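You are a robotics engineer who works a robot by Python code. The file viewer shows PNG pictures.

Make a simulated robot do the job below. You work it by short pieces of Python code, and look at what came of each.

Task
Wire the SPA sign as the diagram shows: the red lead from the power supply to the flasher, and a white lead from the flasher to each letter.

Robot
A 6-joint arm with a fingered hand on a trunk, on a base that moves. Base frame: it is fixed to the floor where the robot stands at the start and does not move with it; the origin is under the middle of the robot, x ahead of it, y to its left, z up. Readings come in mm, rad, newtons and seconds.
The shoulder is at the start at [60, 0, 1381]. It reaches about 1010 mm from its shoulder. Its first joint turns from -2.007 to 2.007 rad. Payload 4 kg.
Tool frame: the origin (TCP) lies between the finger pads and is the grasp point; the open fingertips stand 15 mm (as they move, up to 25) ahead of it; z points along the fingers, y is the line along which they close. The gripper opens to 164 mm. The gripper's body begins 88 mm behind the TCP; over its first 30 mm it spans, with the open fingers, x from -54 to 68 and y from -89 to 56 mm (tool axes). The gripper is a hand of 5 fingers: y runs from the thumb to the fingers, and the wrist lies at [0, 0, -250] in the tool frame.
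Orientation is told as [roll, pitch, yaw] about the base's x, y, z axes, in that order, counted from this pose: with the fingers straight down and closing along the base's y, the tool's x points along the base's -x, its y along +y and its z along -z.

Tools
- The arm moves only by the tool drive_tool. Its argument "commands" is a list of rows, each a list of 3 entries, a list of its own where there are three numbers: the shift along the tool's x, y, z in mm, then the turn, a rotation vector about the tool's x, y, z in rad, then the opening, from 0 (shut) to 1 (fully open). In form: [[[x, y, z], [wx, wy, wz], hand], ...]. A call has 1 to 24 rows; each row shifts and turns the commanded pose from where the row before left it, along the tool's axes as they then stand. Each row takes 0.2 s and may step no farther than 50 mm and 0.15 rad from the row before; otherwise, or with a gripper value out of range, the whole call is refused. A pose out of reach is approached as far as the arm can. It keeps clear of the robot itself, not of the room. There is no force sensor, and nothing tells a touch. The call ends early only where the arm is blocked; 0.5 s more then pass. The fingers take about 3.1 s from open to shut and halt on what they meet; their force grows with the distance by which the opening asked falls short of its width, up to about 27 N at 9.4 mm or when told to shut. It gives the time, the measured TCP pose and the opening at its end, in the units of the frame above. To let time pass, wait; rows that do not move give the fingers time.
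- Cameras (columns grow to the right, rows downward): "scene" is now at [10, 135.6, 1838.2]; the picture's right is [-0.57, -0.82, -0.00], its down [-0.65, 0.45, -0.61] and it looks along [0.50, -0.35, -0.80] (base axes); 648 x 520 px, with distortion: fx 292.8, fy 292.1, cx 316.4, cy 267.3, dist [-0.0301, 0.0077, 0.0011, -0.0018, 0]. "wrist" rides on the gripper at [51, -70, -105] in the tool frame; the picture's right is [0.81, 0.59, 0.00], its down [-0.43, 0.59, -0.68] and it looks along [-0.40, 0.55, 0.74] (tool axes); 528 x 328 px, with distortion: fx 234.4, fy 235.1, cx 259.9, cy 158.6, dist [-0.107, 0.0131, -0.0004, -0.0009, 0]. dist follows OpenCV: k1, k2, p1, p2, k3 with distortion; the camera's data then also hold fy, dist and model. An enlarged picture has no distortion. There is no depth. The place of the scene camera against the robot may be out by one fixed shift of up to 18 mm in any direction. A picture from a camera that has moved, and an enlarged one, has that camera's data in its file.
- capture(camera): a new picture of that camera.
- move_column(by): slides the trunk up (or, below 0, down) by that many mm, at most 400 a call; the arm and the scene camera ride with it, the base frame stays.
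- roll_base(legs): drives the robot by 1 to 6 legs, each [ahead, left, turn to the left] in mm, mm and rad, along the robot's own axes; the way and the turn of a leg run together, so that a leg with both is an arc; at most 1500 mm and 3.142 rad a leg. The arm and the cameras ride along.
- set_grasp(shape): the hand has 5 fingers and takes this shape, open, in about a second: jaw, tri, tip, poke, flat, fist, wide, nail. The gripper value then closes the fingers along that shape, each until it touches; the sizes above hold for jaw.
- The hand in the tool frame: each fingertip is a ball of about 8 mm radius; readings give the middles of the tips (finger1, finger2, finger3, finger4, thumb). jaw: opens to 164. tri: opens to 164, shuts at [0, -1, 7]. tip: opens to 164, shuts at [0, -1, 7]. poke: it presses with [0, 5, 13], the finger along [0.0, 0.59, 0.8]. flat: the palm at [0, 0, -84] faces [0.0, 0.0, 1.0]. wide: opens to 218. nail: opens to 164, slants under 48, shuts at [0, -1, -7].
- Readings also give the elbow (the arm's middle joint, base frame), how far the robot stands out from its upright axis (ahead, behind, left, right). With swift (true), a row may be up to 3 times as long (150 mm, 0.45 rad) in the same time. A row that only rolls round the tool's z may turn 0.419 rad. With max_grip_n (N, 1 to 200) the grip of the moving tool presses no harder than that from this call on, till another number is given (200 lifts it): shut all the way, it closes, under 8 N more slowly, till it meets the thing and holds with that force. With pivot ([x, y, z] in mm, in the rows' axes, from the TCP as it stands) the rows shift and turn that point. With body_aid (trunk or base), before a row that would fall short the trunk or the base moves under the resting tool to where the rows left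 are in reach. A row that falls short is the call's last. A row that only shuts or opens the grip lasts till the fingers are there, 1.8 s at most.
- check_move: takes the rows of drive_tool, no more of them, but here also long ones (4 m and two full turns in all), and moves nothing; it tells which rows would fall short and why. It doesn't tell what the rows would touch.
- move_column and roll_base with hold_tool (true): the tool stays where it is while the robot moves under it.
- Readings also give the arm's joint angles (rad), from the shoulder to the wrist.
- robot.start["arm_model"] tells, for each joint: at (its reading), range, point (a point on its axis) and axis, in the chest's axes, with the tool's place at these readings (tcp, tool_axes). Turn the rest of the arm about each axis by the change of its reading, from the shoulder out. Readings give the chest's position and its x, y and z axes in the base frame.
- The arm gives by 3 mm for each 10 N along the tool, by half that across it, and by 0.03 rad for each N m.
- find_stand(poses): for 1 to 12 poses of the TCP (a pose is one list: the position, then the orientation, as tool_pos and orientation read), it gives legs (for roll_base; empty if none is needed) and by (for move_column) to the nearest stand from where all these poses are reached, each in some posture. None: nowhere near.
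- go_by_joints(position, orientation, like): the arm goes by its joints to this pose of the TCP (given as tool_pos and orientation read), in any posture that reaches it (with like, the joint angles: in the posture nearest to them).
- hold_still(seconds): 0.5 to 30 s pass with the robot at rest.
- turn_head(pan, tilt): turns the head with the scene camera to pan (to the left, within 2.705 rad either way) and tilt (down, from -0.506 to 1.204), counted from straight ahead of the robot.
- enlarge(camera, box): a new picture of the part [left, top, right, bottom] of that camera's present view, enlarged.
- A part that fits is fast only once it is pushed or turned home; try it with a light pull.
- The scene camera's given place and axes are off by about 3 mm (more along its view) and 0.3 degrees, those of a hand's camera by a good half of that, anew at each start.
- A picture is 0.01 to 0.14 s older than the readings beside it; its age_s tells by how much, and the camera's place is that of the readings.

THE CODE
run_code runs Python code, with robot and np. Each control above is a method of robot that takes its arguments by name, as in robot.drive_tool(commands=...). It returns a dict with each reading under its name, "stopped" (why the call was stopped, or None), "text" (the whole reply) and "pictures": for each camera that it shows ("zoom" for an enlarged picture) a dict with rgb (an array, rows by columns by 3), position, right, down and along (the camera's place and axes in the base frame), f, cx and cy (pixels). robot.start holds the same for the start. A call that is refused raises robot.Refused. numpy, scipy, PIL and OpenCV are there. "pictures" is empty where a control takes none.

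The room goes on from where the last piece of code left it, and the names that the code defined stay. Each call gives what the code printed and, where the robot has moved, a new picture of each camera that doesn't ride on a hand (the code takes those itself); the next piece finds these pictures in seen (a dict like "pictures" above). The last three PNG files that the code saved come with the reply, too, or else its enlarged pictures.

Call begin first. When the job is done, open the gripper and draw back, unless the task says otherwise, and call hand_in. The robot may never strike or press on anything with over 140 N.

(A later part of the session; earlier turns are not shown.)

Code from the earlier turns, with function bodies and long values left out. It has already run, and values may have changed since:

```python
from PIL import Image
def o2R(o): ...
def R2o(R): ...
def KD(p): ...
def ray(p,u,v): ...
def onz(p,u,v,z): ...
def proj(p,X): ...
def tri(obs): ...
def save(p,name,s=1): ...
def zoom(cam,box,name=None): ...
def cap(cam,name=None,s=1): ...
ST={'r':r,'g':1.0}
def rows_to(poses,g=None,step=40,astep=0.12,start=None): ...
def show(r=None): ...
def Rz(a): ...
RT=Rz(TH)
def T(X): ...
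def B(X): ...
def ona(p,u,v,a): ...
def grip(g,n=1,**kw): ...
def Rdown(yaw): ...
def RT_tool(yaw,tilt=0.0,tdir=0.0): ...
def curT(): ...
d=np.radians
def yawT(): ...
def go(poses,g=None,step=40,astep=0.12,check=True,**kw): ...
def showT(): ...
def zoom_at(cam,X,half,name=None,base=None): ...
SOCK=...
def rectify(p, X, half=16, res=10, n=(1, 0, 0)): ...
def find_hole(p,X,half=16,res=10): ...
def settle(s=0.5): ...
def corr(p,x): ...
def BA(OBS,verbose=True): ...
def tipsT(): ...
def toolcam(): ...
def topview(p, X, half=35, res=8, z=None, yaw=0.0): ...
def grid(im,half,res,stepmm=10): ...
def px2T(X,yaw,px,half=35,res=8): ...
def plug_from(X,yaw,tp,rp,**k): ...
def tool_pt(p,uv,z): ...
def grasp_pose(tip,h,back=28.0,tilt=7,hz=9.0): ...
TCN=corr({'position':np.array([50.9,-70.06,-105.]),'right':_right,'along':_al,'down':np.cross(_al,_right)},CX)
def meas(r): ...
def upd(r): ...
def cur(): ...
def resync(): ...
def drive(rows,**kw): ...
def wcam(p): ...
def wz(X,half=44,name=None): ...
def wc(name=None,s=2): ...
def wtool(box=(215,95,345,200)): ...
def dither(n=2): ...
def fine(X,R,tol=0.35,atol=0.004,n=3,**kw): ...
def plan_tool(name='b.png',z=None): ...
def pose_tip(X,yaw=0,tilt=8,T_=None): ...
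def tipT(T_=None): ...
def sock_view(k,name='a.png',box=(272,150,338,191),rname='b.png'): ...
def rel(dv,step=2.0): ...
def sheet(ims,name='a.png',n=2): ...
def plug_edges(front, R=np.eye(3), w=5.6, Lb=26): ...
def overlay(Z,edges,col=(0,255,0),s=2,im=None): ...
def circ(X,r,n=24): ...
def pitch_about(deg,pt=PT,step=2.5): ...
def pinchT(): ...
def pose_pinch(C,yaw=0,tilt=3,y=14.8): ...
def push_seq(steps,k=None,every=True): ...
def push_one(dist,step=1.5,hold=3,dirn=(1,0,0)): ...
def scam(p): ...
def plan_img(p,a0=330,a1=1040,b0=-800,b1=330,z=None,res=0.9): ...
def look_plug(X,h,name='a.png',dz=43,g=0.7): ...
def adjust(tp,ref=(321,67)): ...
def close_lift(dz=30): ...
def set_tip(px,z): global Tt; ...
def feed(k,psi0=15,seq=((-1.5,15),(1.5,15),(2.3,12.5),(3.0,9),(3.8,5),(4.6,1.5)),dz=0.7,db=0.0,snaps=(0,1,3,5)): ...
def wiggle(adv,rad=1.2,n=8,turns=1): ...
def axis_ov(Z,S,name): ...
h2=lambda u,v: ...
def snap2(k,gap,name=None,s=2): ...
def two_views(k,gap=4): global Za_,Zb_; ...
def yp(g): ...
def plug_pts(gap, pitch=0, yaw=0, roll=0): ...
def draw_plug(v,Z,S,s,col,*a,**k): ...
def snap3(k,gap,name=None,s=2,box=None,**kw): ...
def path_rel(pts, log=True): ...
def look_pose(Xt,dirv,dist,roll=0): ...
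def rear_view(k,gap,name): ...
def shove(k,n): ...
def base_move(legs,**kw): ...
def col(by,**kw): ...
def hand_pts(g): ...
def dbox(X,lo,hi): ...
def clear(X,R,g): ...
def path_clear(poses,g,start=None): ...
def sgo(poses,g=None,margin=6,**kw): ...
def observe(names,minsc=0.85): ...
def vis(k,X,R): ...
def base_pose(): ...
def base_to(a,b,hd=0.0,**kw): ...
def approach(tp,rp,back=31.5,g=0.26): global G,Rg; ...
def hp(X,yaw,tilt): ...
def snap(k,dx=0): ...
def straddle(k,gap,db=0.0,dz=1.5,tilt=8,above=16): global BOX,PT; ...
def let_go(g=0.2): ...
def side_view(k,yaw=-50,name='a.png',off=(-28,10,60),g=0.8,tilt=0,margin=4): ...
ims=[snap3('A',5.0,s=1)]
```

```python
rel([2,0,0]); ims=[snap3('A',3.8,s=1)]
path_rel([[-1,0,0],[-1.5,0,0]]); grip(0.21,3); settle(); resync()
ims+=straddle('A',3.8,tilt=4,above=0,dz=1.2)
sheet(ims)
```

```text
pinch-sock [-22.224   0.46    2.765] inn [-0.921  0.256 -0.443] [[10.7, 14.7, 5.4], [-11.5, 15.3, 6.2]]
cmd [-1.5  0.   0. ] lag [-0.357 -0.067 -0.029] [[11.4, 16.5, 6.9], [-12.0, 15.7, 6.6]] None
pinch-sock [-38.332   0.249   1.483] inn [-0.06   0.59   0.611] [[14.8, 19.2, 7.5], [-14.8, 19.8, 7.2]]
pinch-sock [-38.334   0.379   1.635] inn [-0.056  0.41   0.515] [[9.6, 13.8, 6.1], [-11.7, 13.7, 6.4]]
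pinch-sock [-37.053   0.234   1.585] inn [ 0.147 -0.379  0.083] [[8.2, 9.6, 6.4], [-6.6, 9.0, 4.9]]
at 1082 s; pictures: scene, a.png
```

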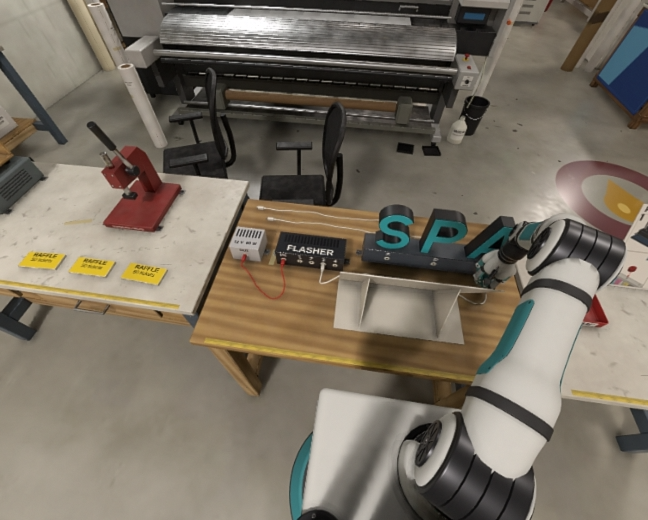

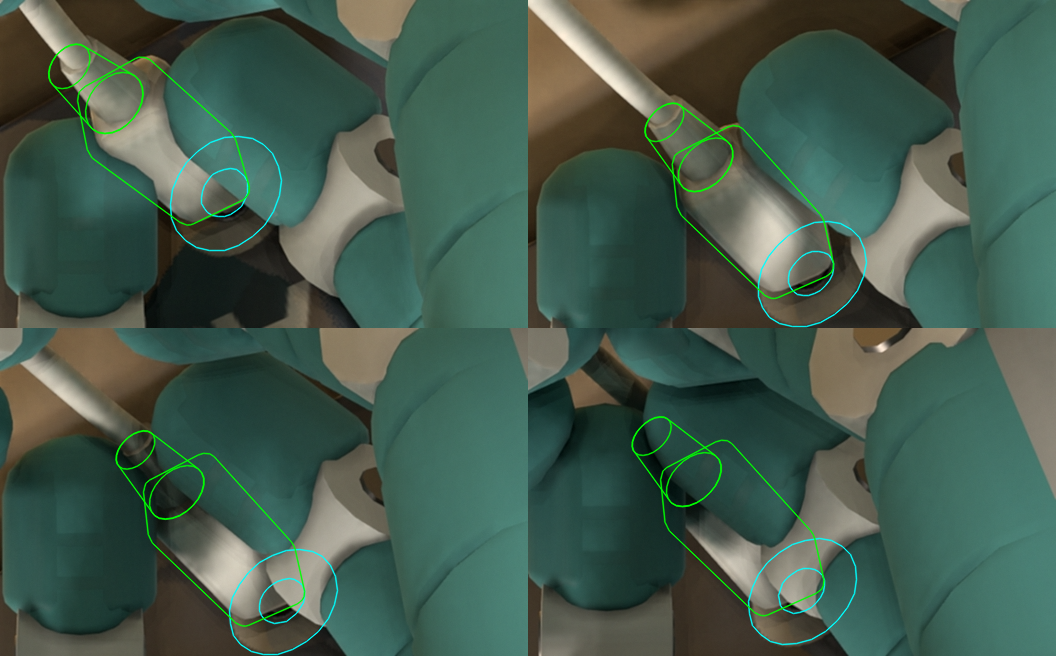

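```python
v=snap3('A',3.8,name='a.png',s=2,box=(236,120,356,195))
v2=snap3('A',3.8,s=2,box=(236,120,356,195)); Image.fromarray(ST['Z']['rgb']).resize((1056,656),Image.LANCZOS).point(lambda x: min(255,int(255*(x/255)**0.6))).save('b.png')
print(ST['r']['fingertips'], ST['g'])
```

```text
pinch-sock [-37.053   0.234   1.585] inn [ 0.147 -0.379  0.083] [[8.2, 9.6, 6.4], [-6.6, 9.0, 4.9]]
pinch-sock [-37.053   0.234   1.585] inn [ 0.147 -0.379  0.083] [[8.2, 9.6, 6.4], [-6.6, 9.0, 4.9]]
[[11.9, -4.6, 6.8], [8.2, 9.6, 6.4], [-6.6, 9.0, 4.9], [-11.5, -3.6, 7.3], [0.0, -14.0, 7.4]] 0.09
at 1082 s; pictures: a.png, b.png
```

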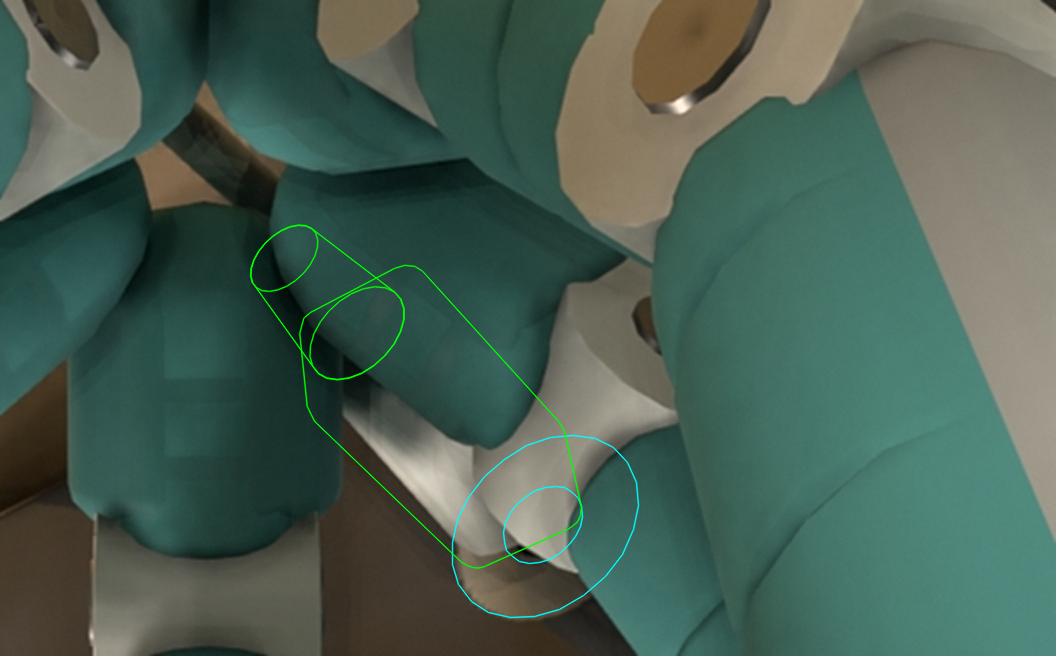

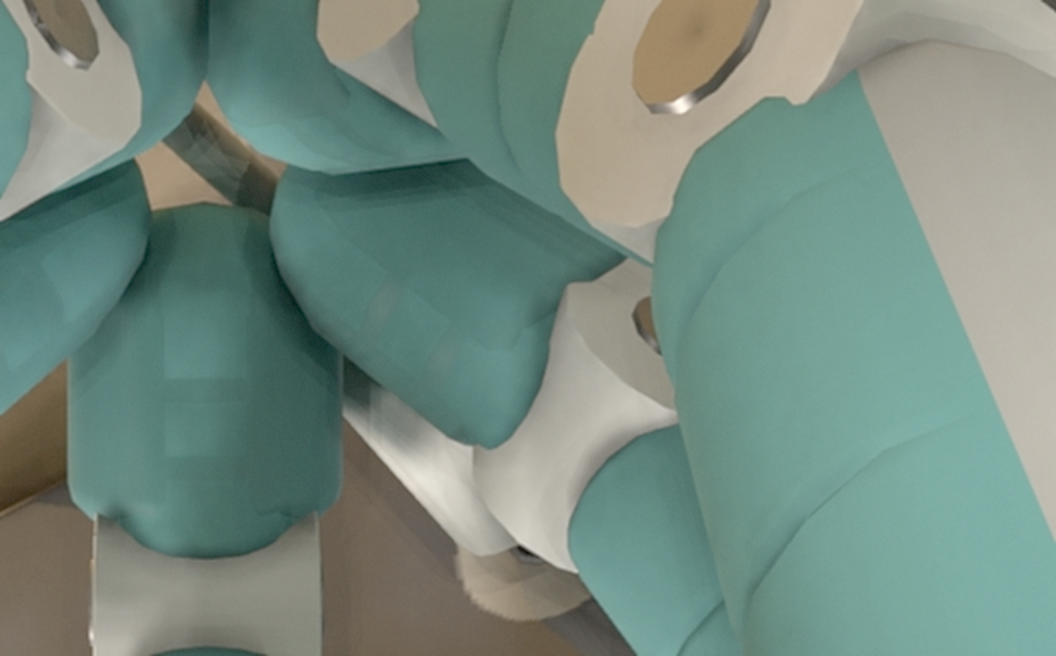

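```python
BOX=(244,128,348,193)
def br(v,g=0.7): return (255*(v/255.)**g).astype(np.uint8)
ims=[]
for i in range(4):
    path_rel([[0.1,0,0.35],[0.2,0,0.7]]); settle(); ims.append(br(snap3('A',3.8,s=1)))
sheet(ims)
```

```text
cmd [0.2 0.  0.7] lag [ 0.83  -0.77   0.028] [[8.2, 9.6, 6.4], [-6.8, 8.5, 5.0]] None
pinch-sock [-36.93    0.334   2.28 ] inn [-0.644  0.843 -0.028] [[8.2, 9.6, 6.4], [-6.8, 8.5, 5.0]]
cmd [0.2 0.  0.7] lag [ 0.712 -0.874 -0.175] [[8.3, 11.8, 6.4], [-8.6, 11.2, 6.7]] None
pinch-sock [-36.825   0.417   2.987] inn [-0.898  0.8    0.075] [[10.3, 12.6, 7.7], [-9.5, 12.9, 5.9]]
cmd [0.2 0.  0.7] lag [ 1.004 -0.716  0.533] [[10.3, 12.6, 7.7], [-9.9, 13.5, 6.8]] None
pinch-sock [-36.726   0.5     3.648] inn [-1.078  0.902 -0.433] [[10.3, 12.6, 6.7], [-9.9, 13.5, 6.8]]
cmd [0.2 0.  0.7] lag [ 1.175 -0.817  1.092] [[10.3, 12.6, 6.7], [-9.3, 13.2, 6.9]] None
pinch-sock [-36.632   0.578   4.244] inn [-1.212  0.91  -1.192] [[9.0, 12.3, 5.7], [-9.4, 12.4, 6.8]]
at 1087 s; pictures: scene, a.png
```

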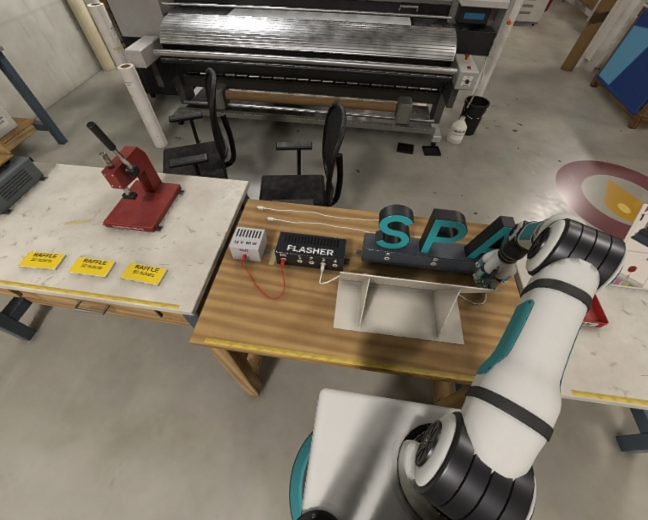

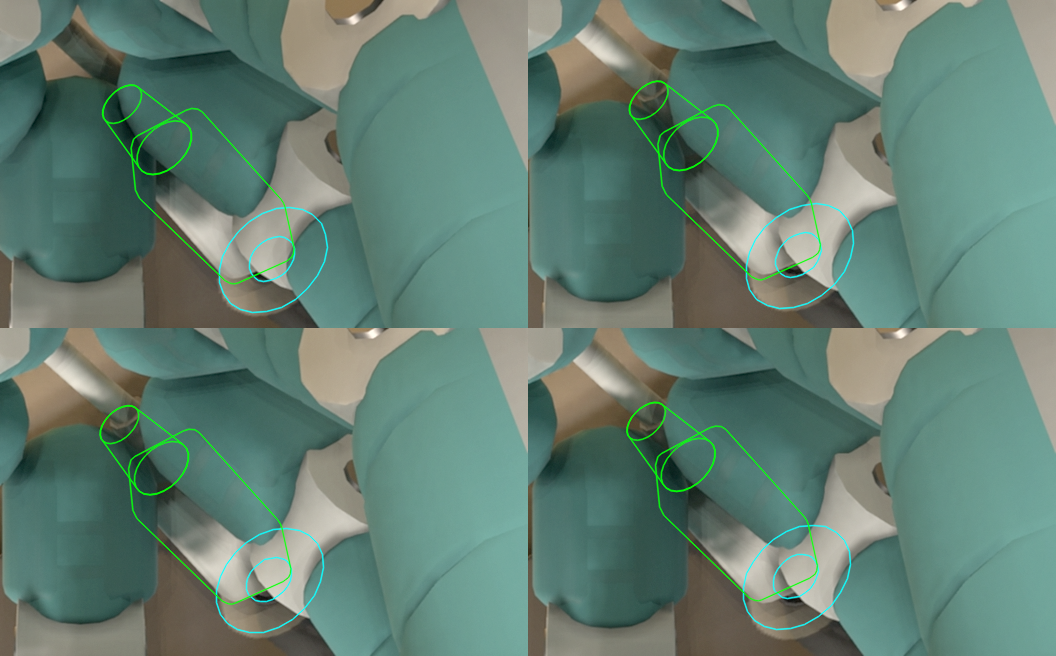

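```python
ims=[br(shove('A',7))]; sheet(ims)
```

```text
cmd [7. 0. 0.] lag [ 3.743 -0.945  1.888] [[8.3, 10.7, 6.0], [-8.4, 11.2, 5.5]] None
pinch-sock [-33.383   1.485   2.317] inn [-3.743  0.945 -1.888] [[8.3, 10.7, 6.0], [-8.4, 11.2, 5.5]]
at 1090 s; pictures: scene, a.png
```

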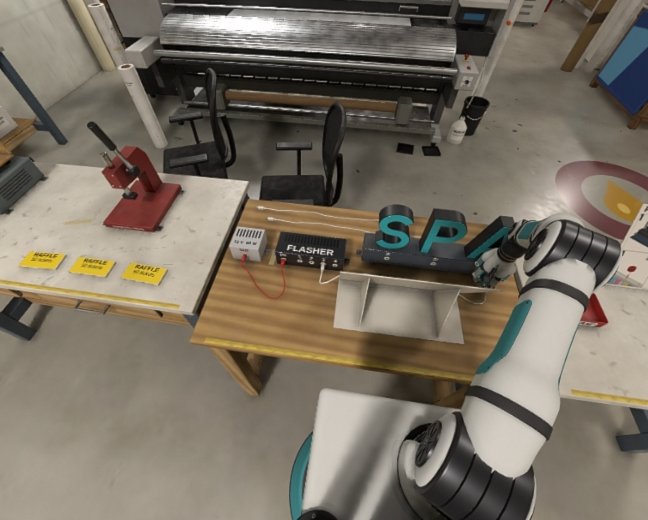

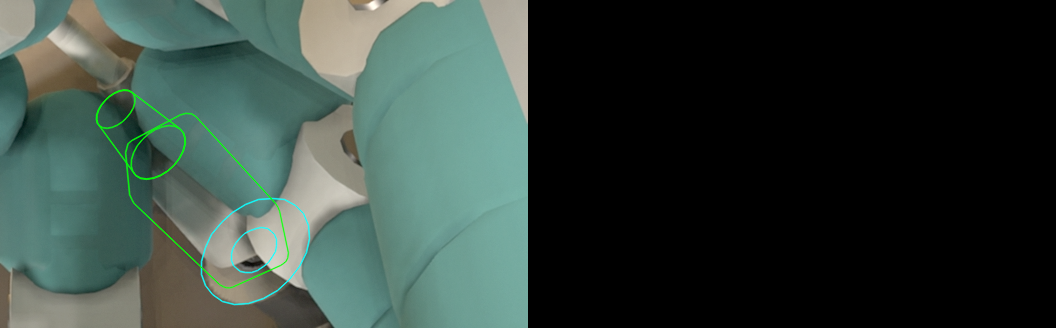

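```python
path_rel([[-1.5,0,0],[-3.5,0,0],[-3.5,0,0]]); resync()
ims=[br(snap3('A',3.8,s=2))]; Image.fromarray(ims[0]).save('a.png')
```

```text
cmd [-3.5  0.   0. ] lag [-1.325  2.143  0.207] [[10.2, 13.8, 7.0], [-9.3, 12.8, 7.1]] None
pinch-sock [-35.562  -0.65    2.111] inn [ 1.325 -2.143 -0.207] [[10.2, 13.8, 7.0], [-9.3, 12.8, 7.1]]
at 1091 s; pictures: scene, a.png
```

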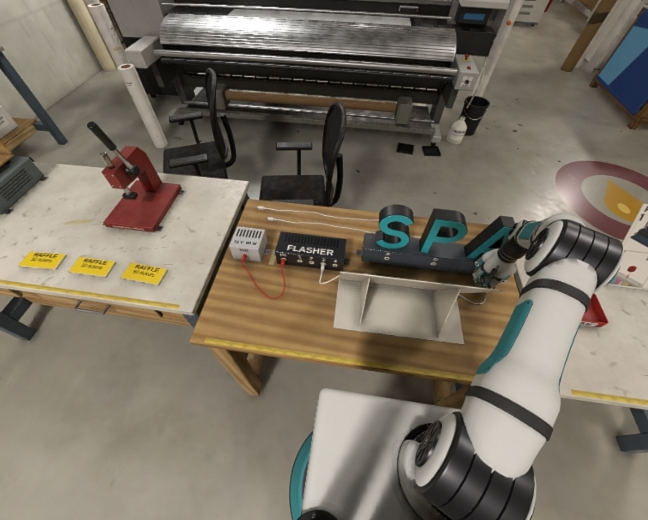

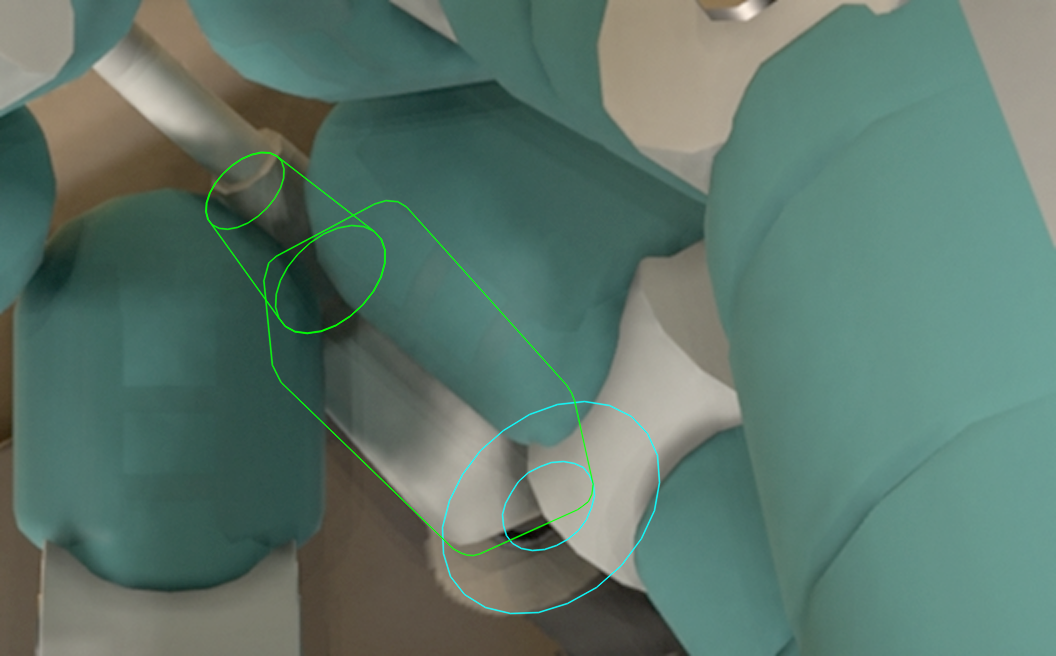

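```python
ims=[]
path_rel([[-0.5,0,0],[-1,0,0],[-1,0,0]]); settle()
for i in range(4):
    path_rel([[0.0,0,0.35],[0.0,0,0.7]]); settle(); ims.append(br(snap3('A',3.8,s=1)))
sheet(ims)
```

```text
cmd [-1.  0.  0.] lag [-0.635 -0.384 -0.199] [[9.3, 13.7, 7.0], [-9.3, 12.8, 7.1]] None
cmd [0.  0.  0.7] lag [-1.499 -0.606 -1.05 ] [[7.9, 9.8, 6.0], [-9.3, 12.8, 7.1]] None
pinch-sock [-35.702  -0.326   3.339] inn [1.443 0.476 1.15 ] [[7.9, 9.8, 6.0], [-9.3, 12.8, 7.1]]
cmd [0.  0.  0.7] lag [ 0.221 -1.677 -0.067] [[8.8, 12.1, 7.0], [-8.4, 13.5, 6.8]] None
pinch-sock [-35.756   0.151   4.075] inn [-0.202  1.9    0.167] [[8.8, 12.1, 7.0], [-8.1, 13.9, 5.5]]
cmd [0.  0.  0.7] lag [-0.034 -1.499  0.475] [[9.5, 11.8, 7.3], [-8.9, 13.4, 7.0]] None
pinch-sock [-35.758   0.473   4.697] inn [-0.002  1.592 -0.375] [[9.5, 11.8, 7.3], [-8.9, 13.4, 7.0]]
cmd [0.  0.  0.7] lag [ 0.076 -1.46  -0.   ] [[9.5, 11.8, 7.3], [-8.9, 13.4, 7.0]] None
pinch-sock [-35.787   0.713   5.412] inn [-0.169  1.423  0.1  ] [[9.1, 13.1, 7.4], [-8.9, 13.4, 7.0]]
at 1098 s; pictures: scene, a.png
```

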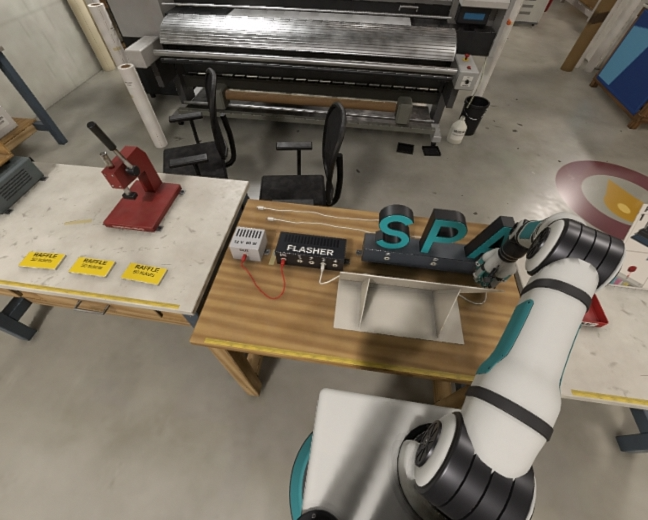

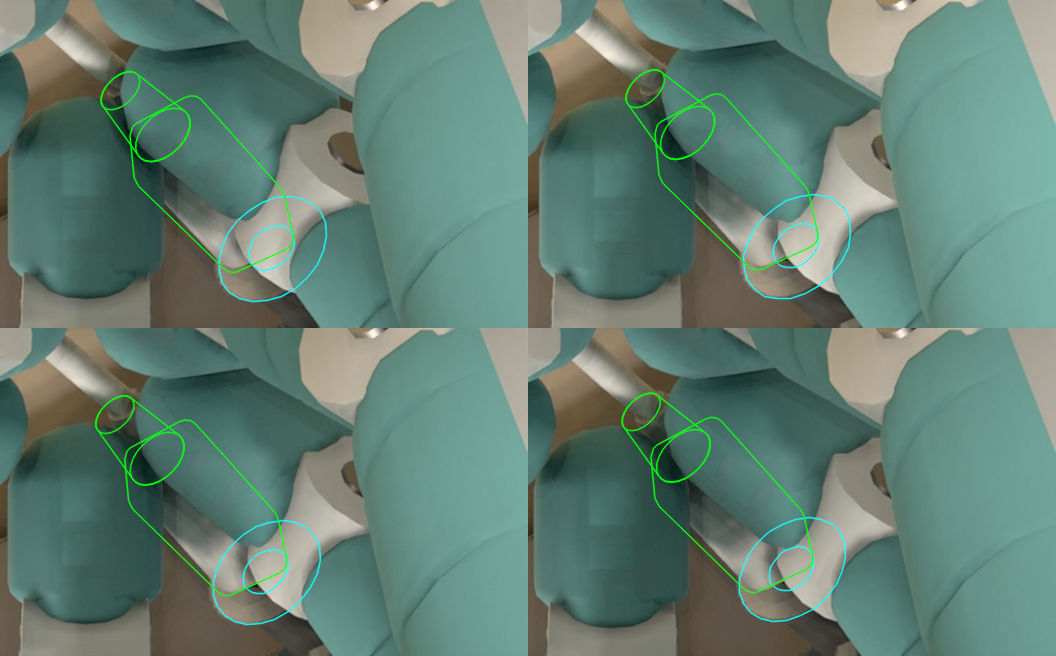

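```python
BOX2=(252,132,322,196)
Z=wcam(zoom('wrist',BOX2)); S=SOCK['A']
print(Z['rgb'].shape)
v=br(Z['rgb'],0.6); Image.fromarray(v).resize((v.shape[1]*2,v.shape[0]*2),Image.LANCZOS).save('b.png')
v=overlay(Z,circ(S,9)+circ(S,3.8),(0,255,255),s=2); draw_plug(v,Z,S,2,(0,255,0),3.8); Image.fromarray(br(v,0.6)).save('a.png')
for nm,dv in [('a',[1,0,0]),('b',[0,1,0]),('z',[0,0,1])]:
    P0=S+[-42,0,0]; print(nm,2*(proj(Z,B(P0+dv))[0]-proj(Z,B(P0))[0]), 2*(proj(Z,B(S+dv))[0]-proj(Z,B(S))[0]))
print(T(ST['r']['tool_pos'])-curT()[0])
```

```text
(328, 528, 3)
a [9.062 9.452] [6.661 6.948]
b [13.1   -7.341] [11.96  -5.522]
z [ 0.854 10.617] [ 2.05  10.469]
[-0.141  1.186  0.084]
at 1098 s; pictures: b.png, a.png
```

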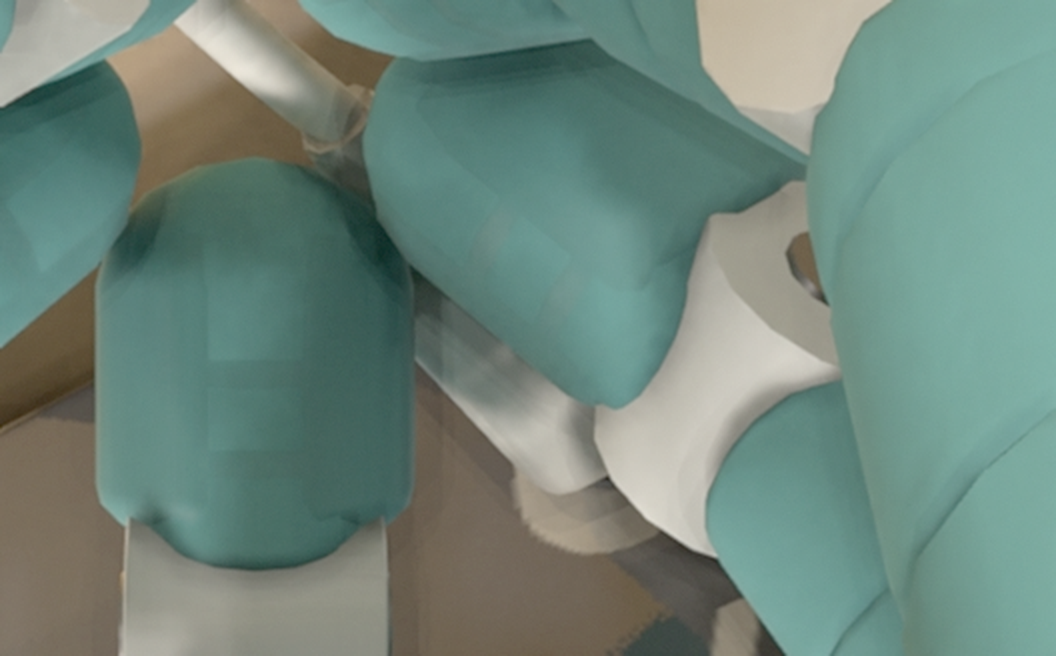

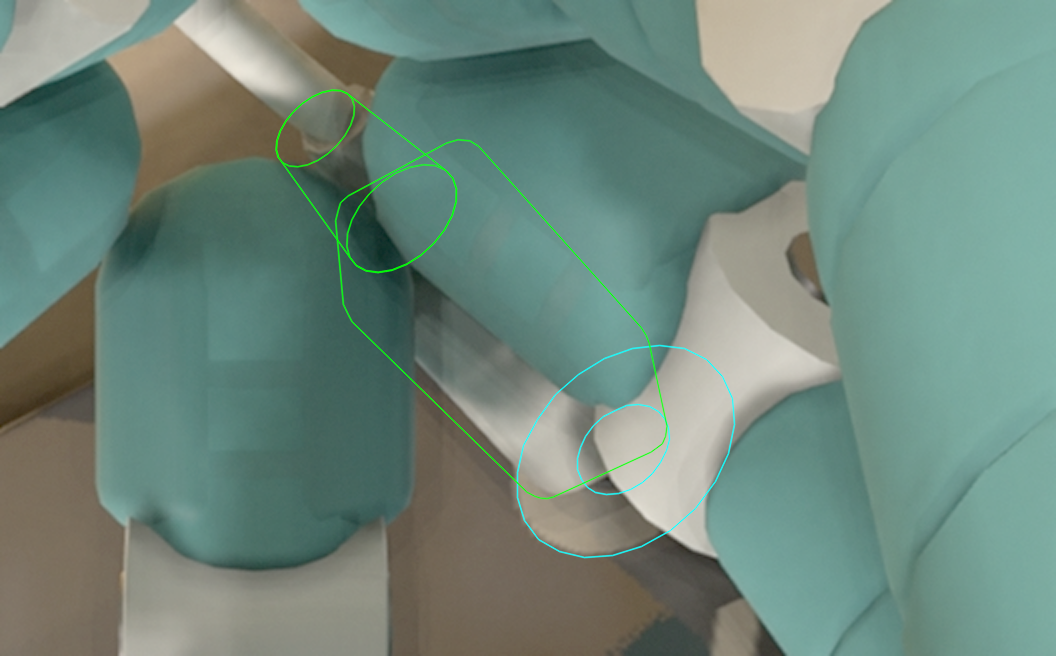

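```python
def plug_look(k,gap=3.8,name='a.png',box=(252,132,322,196)):
    Z=wcam(zoom('wrist',box)); S=SOCK[k]
    v=overlay(Z,circ(S,9)+circ(S,3.8),(0,255,255),s=2); draw_plug(v,Z,S,2,(0,255,0),gap); Image.fromarray(br(v,0.6)).save(name)
    print('relief end',2*proj(Z,B(S+[-36-gap,0,0]))[0]+0.5,'pinch',pinchT()-S,'meas-est',T(ST['r']['tool_pos'])-curT()[0],ST['r']['fingertips'][1:3])
    ST['Z']=Z
path_rel([[0,-0.6,0],[0,-1.2,0],[0,-1.8,0],[0,-1.8,0]]); settle()
plug_look('A')
```

```text
cmd [ 0.  -1.8  0. ] lag [-0.65  -0.718  0.616] [[9.5, 11.7, 7.4], [-8.9, 13.4, 7.0]] None
relief end [335.734 115.249] pinch [-35.681  -0.977   5.336] meas-est [ 0.637  0.647 -0.443] [[9.5, 11.7, 7.4], [-8.9, 13.4, 7.0]]
at 1100 s; pictures: scene, a.png
```

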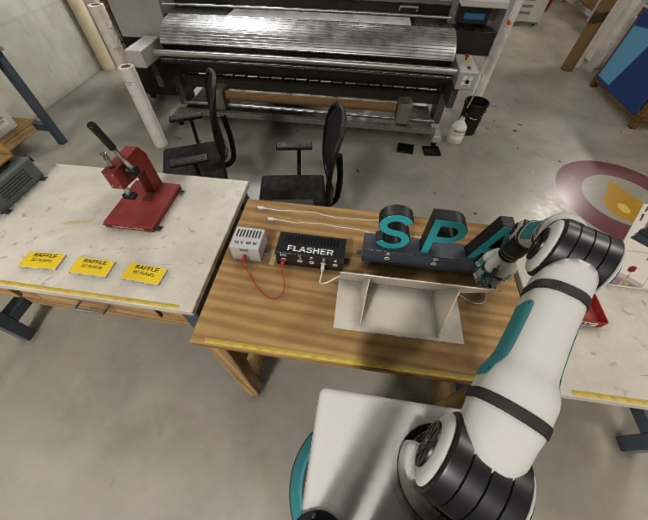

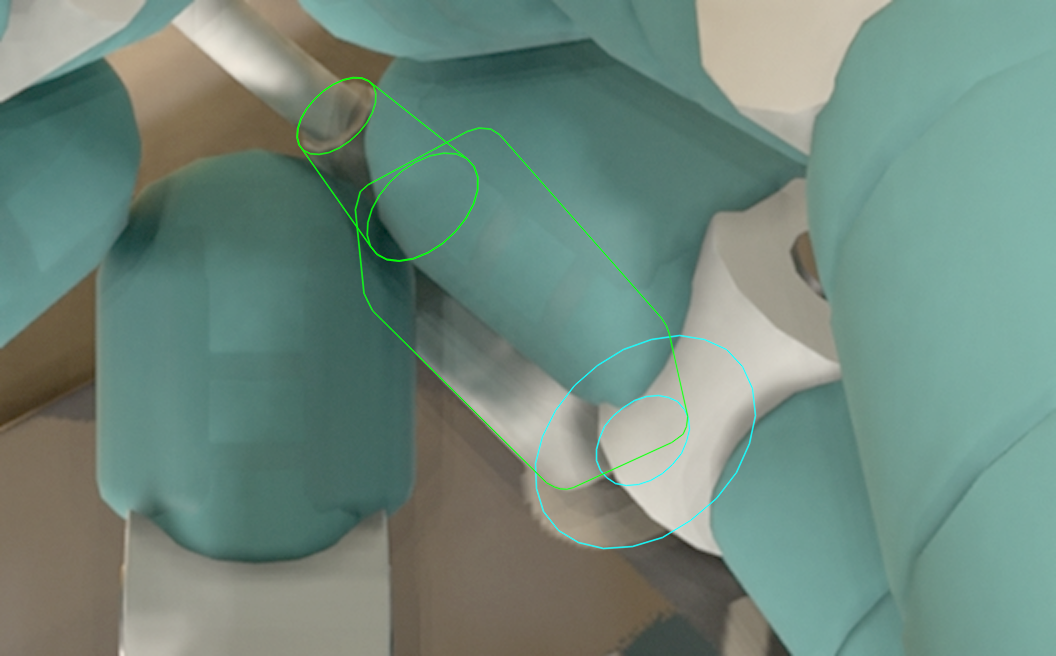

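```python
path_rel([[0,-0.5,-0.2],[0,-0.9,-0.4],[0,-0.9,-0.4]]); settle()
path_rel([[i,0,0] for i in range(1,8)]+[[7,0,0]]*3); resync()
plug_look('A',gap=0)
```

```text
cmd [ 0.  -0.9 -0.4] lag [-1.154 -0.784 -0.157] [[9.5, 11.7, 7.4], [-8.9, 13.4, 7.0]] None
cmd [7. 0. 0.] lag [ 2.428 -1.128  0.462] [[8.4, 11.4, 5.2], [-9.0, 11.4, 5.9]] None
relief end [323.631 118.824] pinch [-30.963  -0.602   4.435] meas-est [-0.009  0.004 -0.002] [[8.4, 11.4, 5.2], [-9.0, 11.4, 5.9]]
at 1104 s; pictures: scene, a.png
```

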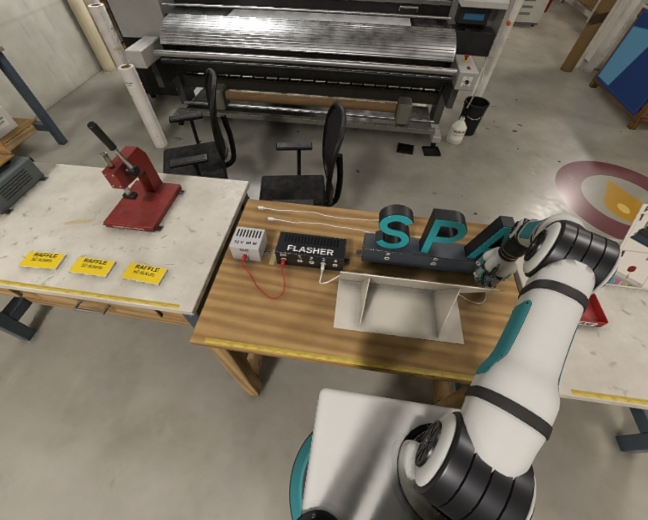

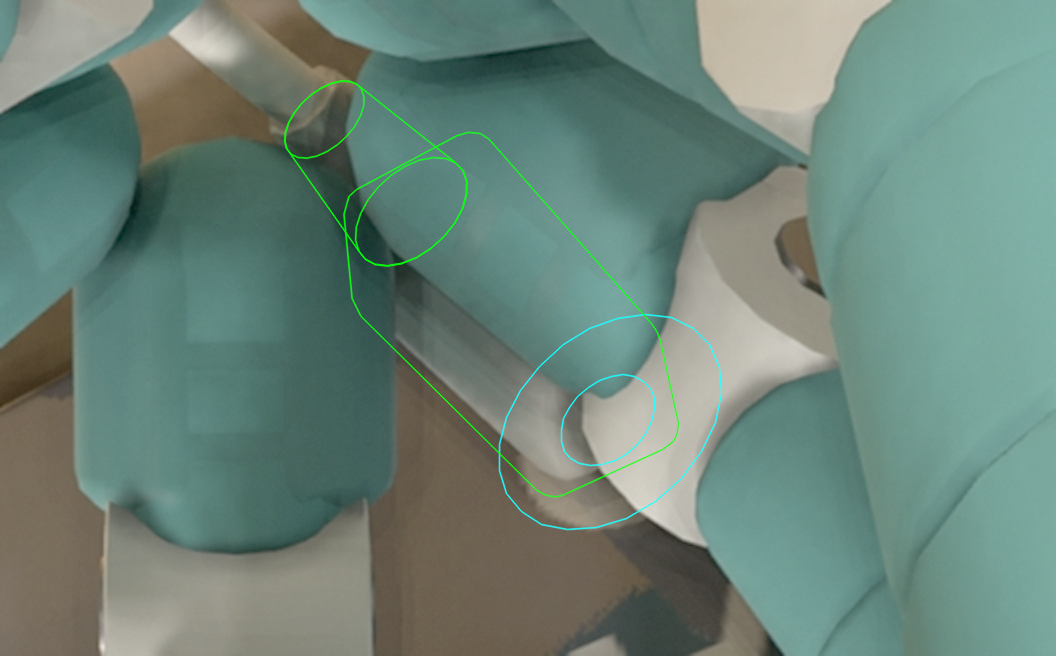

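```python
def wiggle(r=1.5,n=12,push=0.0,cz=0.0,cb=0.0):
    pts=[[push*0.3,0,r*0.5]]
    for i in range(n+1):
        t=2*np.pi*i/n; pts.append([push*min(1,0.3+i/n),cb+r*np.sin(t),cz+r*np.cos(t)])
    pts+=[[push,cb,cz+r*0.5],[push,cb,cz],[push,cb,cz],[push,cb,cz]]
    path_rel(pts); resync()
wiggle(1.6,push=1.0)
plug_look('A',gap=0)
```

```text
cmd [1. 0. 0.] lag [ 1.66   0.254 -1.998] [[9.4, 11.4, 6.7], [-9.5, 13.3, 6.4]] None
relief end [330.631 101.646] pinch [-31.598  -0.835   6.464] meas-est [-0.006 -0.001  0.007] [[9.4, 11.4, 6.7], [-9.5, 13.3, 6.4]]
at 1108 s; pictures: scene, a.png
```

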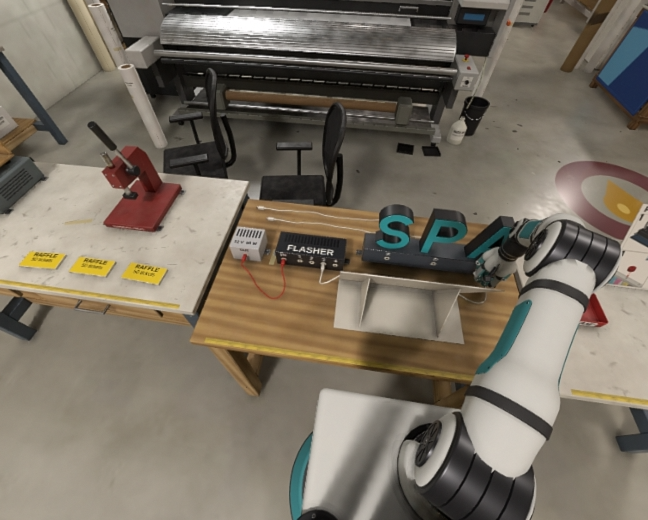

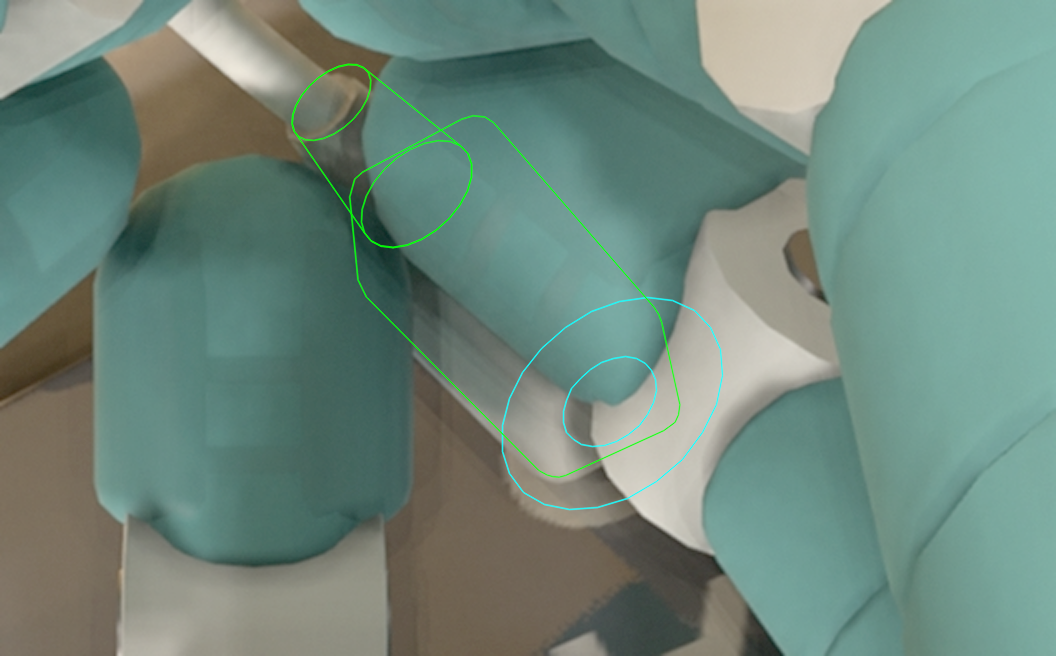

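```python
path_rel([[1,0,0],[2,0,0],[2,0,0]]); resync(); plug_look('A',gap=0,name='b.png')
path_rel([[-1,0,0],[-2,0,0]],log=False)
let_go()
Z=side_view('A',off=(-15,20,75),g=0.5); showT()
```

```text
cmd [2. 0. 0.] lag [ 2.376 -0.39  -0.307] [[9.1, 12.2, 4.9], [-10.2, 12.0, 6.7]] None
relief end [328.164 105.454] pinch [-31.978  -0.434   6.745] meas-est [-0.009  0.001  0.001] [[9.1, 12.2, 4.9], [-10.2, 12.0, 6.7]]
cmd [1.8 0.  0. ] lag [-0.191 -0.001 -0.101] [[9.0, 12.5, 7.0], [-9.3, 12.4, 7.2]] None
{'table': 81.5, 'psu': 688.3, 'flasher': 387.7, 'sign': 17.7, 'letters': -41.2, 'card': 62.3, 'ribs': 118.1}
Traceback (most recent call last):
  File "code139", line 4, in <module>
    Z=side_view('A',off=(-15,20,75),g=0.5); showT()
  File "code118", line 7, in side_view
    sgo([(S+np.array(off),RT_tool(d(yaw),d(tilt),0))],g=g,margin=margin); grip(g,2); settle()
    ~~~^^^^^^^^^^^^^^^^^^^^^^^^^^^^^^^^^^^^^^^^^^^^^^^^^^^^^^^^^^^^^^^^^
  File "code92", line 41, in sgo
    if min(m.values())<margin: print(m); raise RuntimeError('too close')
                                         ^^^^^^^^^^^^^^^^^^^^^^^^^^^^^^^
RuntimeError: too close
at 1117 s; pictures: scene, b.png
```

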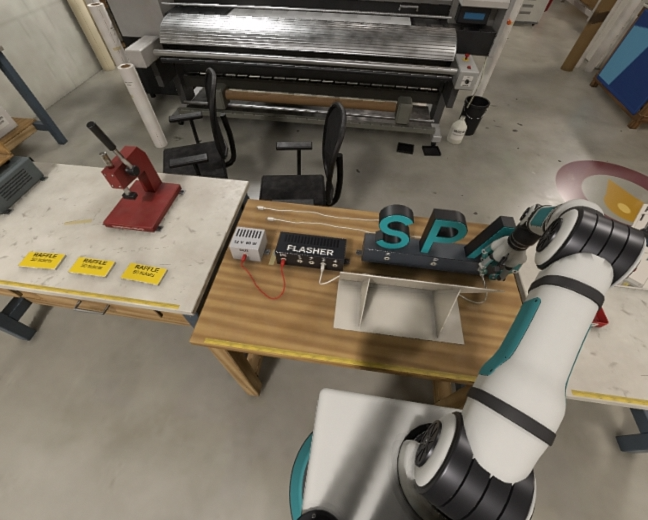

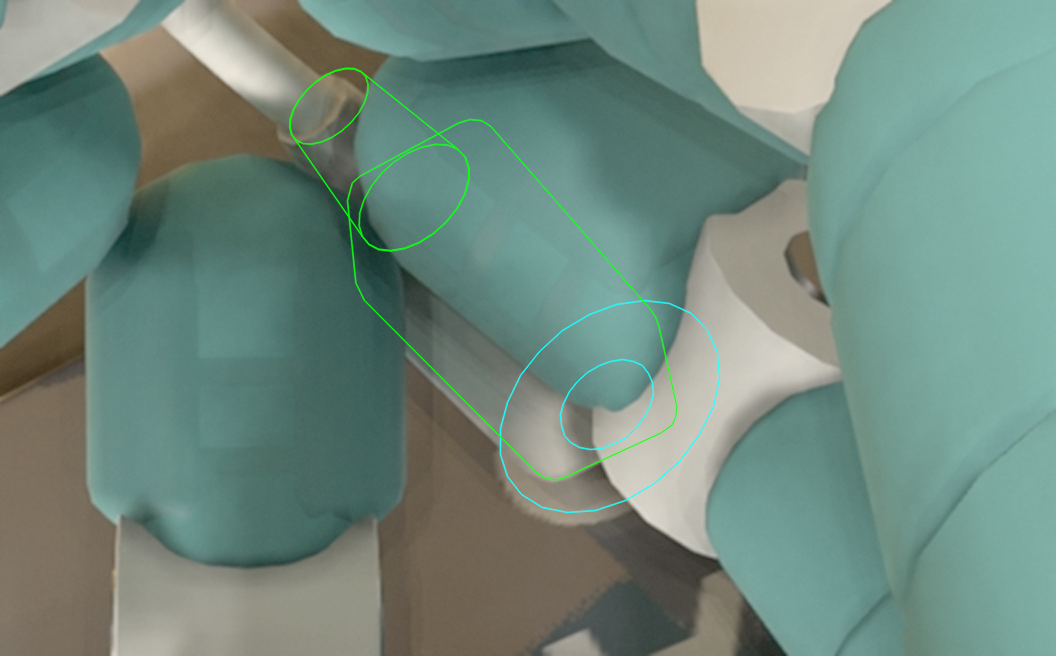

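```python
showT(); S=SOCK['A']
Z=wz(S+[-15,0,0],45); 
v=overlay(Z,circ(S,9)+circ(S,3.8),(0,255,255),s=2); draw_plug(v,Z,S,2,(0,255,0),0); Image.fromarray(br(v,0.7)).save('a.png'); save(Z,'b.png',2)
```

```text
T [ 707.993 -634.453  979.904] z [ 0.07   0.002 -0.998] yaw 0.5 w 33.9 q [0.461, 1.045, 0.0, 1.192, 0.044, 0.843, -0.501] t 1116.8
at 1117 s; pictures: a.png, b.png
```

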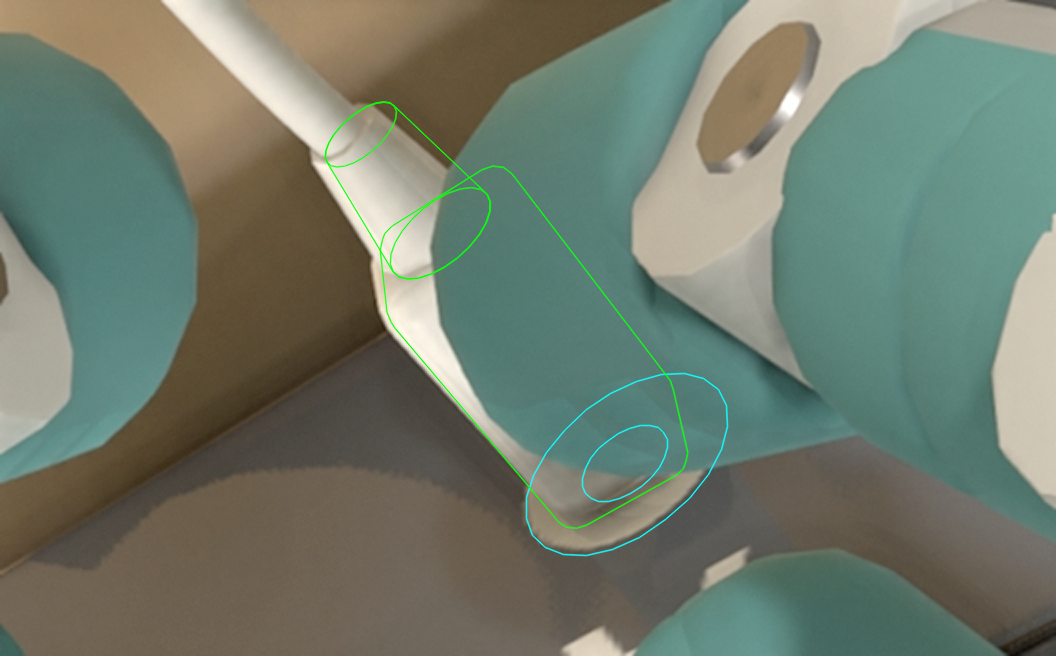

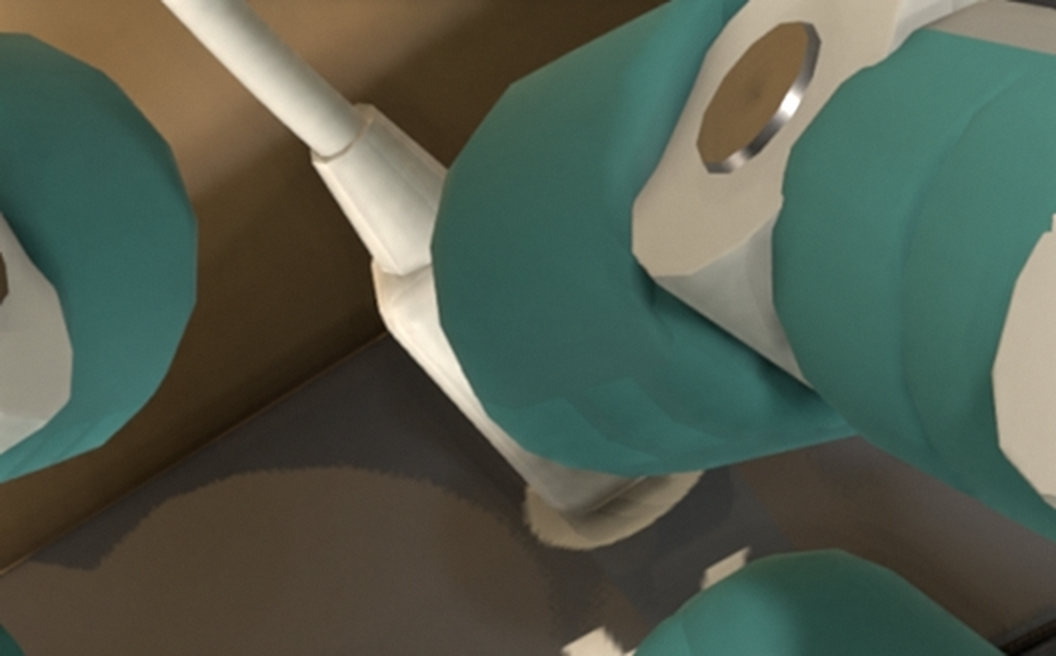

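```python
def find_view(k,g=0.5,yaws=range(-90,91,10),tilts=(0,10,20,30),tdirs=(0,90,-90,180),margin=8,amax=25,N=40,seed=0):
    rng=np.random.default_rng(seed); S=SOCK[k]; X0=S+[-3,0,0]; H=hand_pts(g); cp=np.array(TCN['position']); res=[]
    for yaw in yaws:
      for tilt in tilts:
        for td in (tdirs if tilt else (0,)):
            R=RT_tool(d(yaw),d(tilt),d(td)); Rt=RT.T@R
            for _ in range(N):
                # direction from the target to the camera
                el=rng.uniform(d(20),d(160)); az=rng.uniform(0,d(amax)); L=rng.uniform(130,300)
                u=np.array([-np.sin(az),np.cos(az)*np.cos(el),np.cos(az)*np.sin(el)])
                vt=Rt.T@(-u)
                zc=vt@TCN['along']; 
                if zc<0.3 or abs(vt@TCN['right'])/zc>0.85 or abs(vt@TCN['down'])/zc>0.52: continue
                C=X0+u*L; X=C-Rt@cp
                Q=H[:,:3]-cp; t=Q@vt; dd=np.linalg.norm(Q-np.outer(t,vt),axis=1)-H[:,3]
                m=(t>35)&(t<L)
                if m.any() and (dd[m]-t[m]*0.06).min()<2: continue
                c=clear(X,R,g)
                if min(c.values())<margin: continue
                res.append((np.degrees(az)+L*0.08+tilt*0.1+abs(yaw)*0.03,yaw,tilt,td,round(np.degrees(az),1),round(np.degrees(el)),round(L),X.round(1),min(c.values())))
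    res.sort(key=lambda r:r[0]); return res
import time; t0=time.time()
res=find_view('A',N=150)
for r in res[:10]: print(r)
print(time.time()-t0)
```

```text
(np.float64(26.735082746447276), -90, 10, 180, np.float64(10.8), 58, 153, array([ 651.2, -625.7,  947.3]), 12.0)
(np.float64(31.227336930374072), 50, 20, 90, np.float64(5.7), 150, 275, array([ 807.6, -812.7,  961.7]), 45.5)
(np.float64(31.572420267569605), -80, 20, 180, np.float64(7.8), 61, 242, array([ 643.9, -597.8, 1039. ]), 17.0)
(np.float64(31.877427610696248), 10, 20, 180, np.float64(9.0), 115, 257, array([ 747.8, -779.6, 1018.6]), 19.7)
(np.float64(36.03500854459522), 40, 20, 90, np.float64(12.8), 150, 251, array([ 782. , -801.7,  941.6]), 29.3)
(np.float64(36.22037188179267), 30, 10, 180, np.float64(12.1), 127, 277, array([ 759.3, -804.7, 1012.3]), 34.1)
(np.float64(36.69654592522106), -70, 20, 180, np.float64(12.7), 65, 249, array([ 635.8, -615.4, 1044.6]), 33.4)
(np.float64(36.925877183957844), -80, 20, 0, np.float64(14.2), 52, 229, array([ 692.9, -575.3,  977.6]), 10.1)
(np.float64(37.13055808909147), -70, 10, 0, np.float64(13.3), 52, 259, array([ 684.1, -561.7, 1004.5]), 17.7)
(np.float64(37.20860283419121), 40, 30, 90, np.float64(10.8), 157, 278, array([ 785.5, -825.5,  934.3]), 16.6)
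3.9207417964935303
at 1117 s; pictures: none, as the robot has not moved
```

```python
R1=RT_tool(d(-90),d(10),d(180))
sgo([([672,-645,1000],RT_tool(d(0),0,0)),([660,-645,1000],RT_tool(d(-45),d(3),d(180))),([651,-630,990],R1)],g=0.2)
sgo([([651.2,-625.7,955],R1)],g=0.5); grip(0.5,2); settle(); showT()
S=SOCK['A']; Z=wz(S+[-15,0,0],50); save(Z,'b.png',2)
v=overlay(Z,circ(S,9)+circ(S,3.8),(0,255,255),s=2); draw_plug(v,Z,S,2,(0,255,0),0); Image.fromarray(br(v,0.7)).save('a.png')
```

```text
{'table': 83.9, 'psu': 713.5, 'flasher': 411.6, 'sign': 27.4, 'letters': 2.4, 'card': 53.8, 'ribs': 106.8}
Traceback (most recent call last):
  File "code142", line 2, in <module>
    sgo([([672,-645,1000],RT_tool(d(0),0,0)),([660,-645,1000],RT_tool(d(-45),d(3),d(180))),([651,-630,990],R1)],g=0.2)
    ~~~^^^^^^^^^^^^^^^^^^^^^^^^^^^^^^^^^^^^^^^^^^^^^^^^^^^^^^^^^^^^^^^^^^^^^^^^^^^^^^^^^^^^^^^^^^^^^^^^^^^^^^^^^^^^^^^
  File "code92", line 41, in sgo
    if min(m.values())<margin: print(m); raise RuntimeError('too close')
                                         ^^^^^^^^^^^^^^^^^^^^^^^^^^^^^^^
RuntimeError: too close
at 1117 s; pictures: none, as the robot has not moved
```

```python
p,R=curT(); print(clear(p,RT@R,0.2))
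for X,R_ in [([672,-645,1000],RT_tool(d(0),0,0)),([660,-645,1000],RT_tool(d(-45),d(3),d(180))),([651,-630,990],R1),([645,-640,1000],RT_tool(d(-45),0,0)),([640,-635,990],RT_tool(d(-90),d(5),d(180))),([651.2,-625.7,955],R1)]:
    print(X,clear(X,R_,0.2),clear(X,R_,0.5)['letters'])
```

```text
{'table': 82.3, 'psu': 747.7, 'flasher': 440.2, 'sign': 24.7, 'letters': 0.0, 'card': 59.1, 'ribs': 119.8}
[672, -645, 1000] {'table': 104.1, 'psu': 764.2, 'flasher': 455.1, 'sign': 63.6, 'letters': 30.7, 'card': 54.0, 'ribs': 116.0} 23.3
[660, -645, 1000] {'table': 102.8, 'psu': 723.7, 'flasher': 423.9, 'sign': 67.2, 'letters': 28.2, 'card': 62.7, 'ribs': 120.7} 21.5
[651, -630, 990] {'table': 90.2, 'psu': 720.1, 'flasher': 416.5, 'sign': 64.2, 'letters': 12.2, 'card': 57.7, 'ribs': 147.3} 12.2
[645, -640, 1000] {'table': 104.1, 'psu': 720.0, 'flasher': 421.3, 'sign': 79.8, 'letters': 47.7, 'card': 49.1, 'ribs': 101.6} 38.5
[640, -635, 990] {'table': 92.1, 'psu': 726.1, 'flasher': 423.2, 'sign': 75.7, 'letters': 32.4, 'card': 52.7, 'ribs': 140.4} 32.4
[651.2, -625.7, 955] {'table': 55.2, 'psu': 710.1, 'flasher': 402.6, 'sign': 44.9, 'letters': 12.0, 'card': 41.1, 'ribs': 144.7} 12.0
at 1117 s; pictures: none, as the robot has not moved
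```

```python
rel([-25,0,0],step=8)
sgo([([665,-645,1000],RT_tool(d(0),0,0)),([650,-642,1000],RT_tool(d(-45),0,0)),([645,-632,990],R1)],g=0.2)
sgo([([650,-625.7,955],R1)],g=0.5); grip(0.5,2); settle(); showT()
S=SOCK['A']; Z=wz(S+[-15,0,0],50); save(Z,'b.png',2)
v=overlay(Z,circ(S,9)+circ(S,3.8),(0,255,255),s=2); draw_plug(v,Z,S,2,(0,255,0),0); Image.fromarray(br(v,0.7)).save('a.png')
```

```text
T [ 648.86  -626.455  954.708] z [-0.172  0.    -0.985] yaw -90.0 w 82.3 q [0.45, 1.091, 0.0, 1.19, -0.089, 1.018, 1.168] t 1123.8
at 1124 s; pictures: scene, b.png, a.png
```

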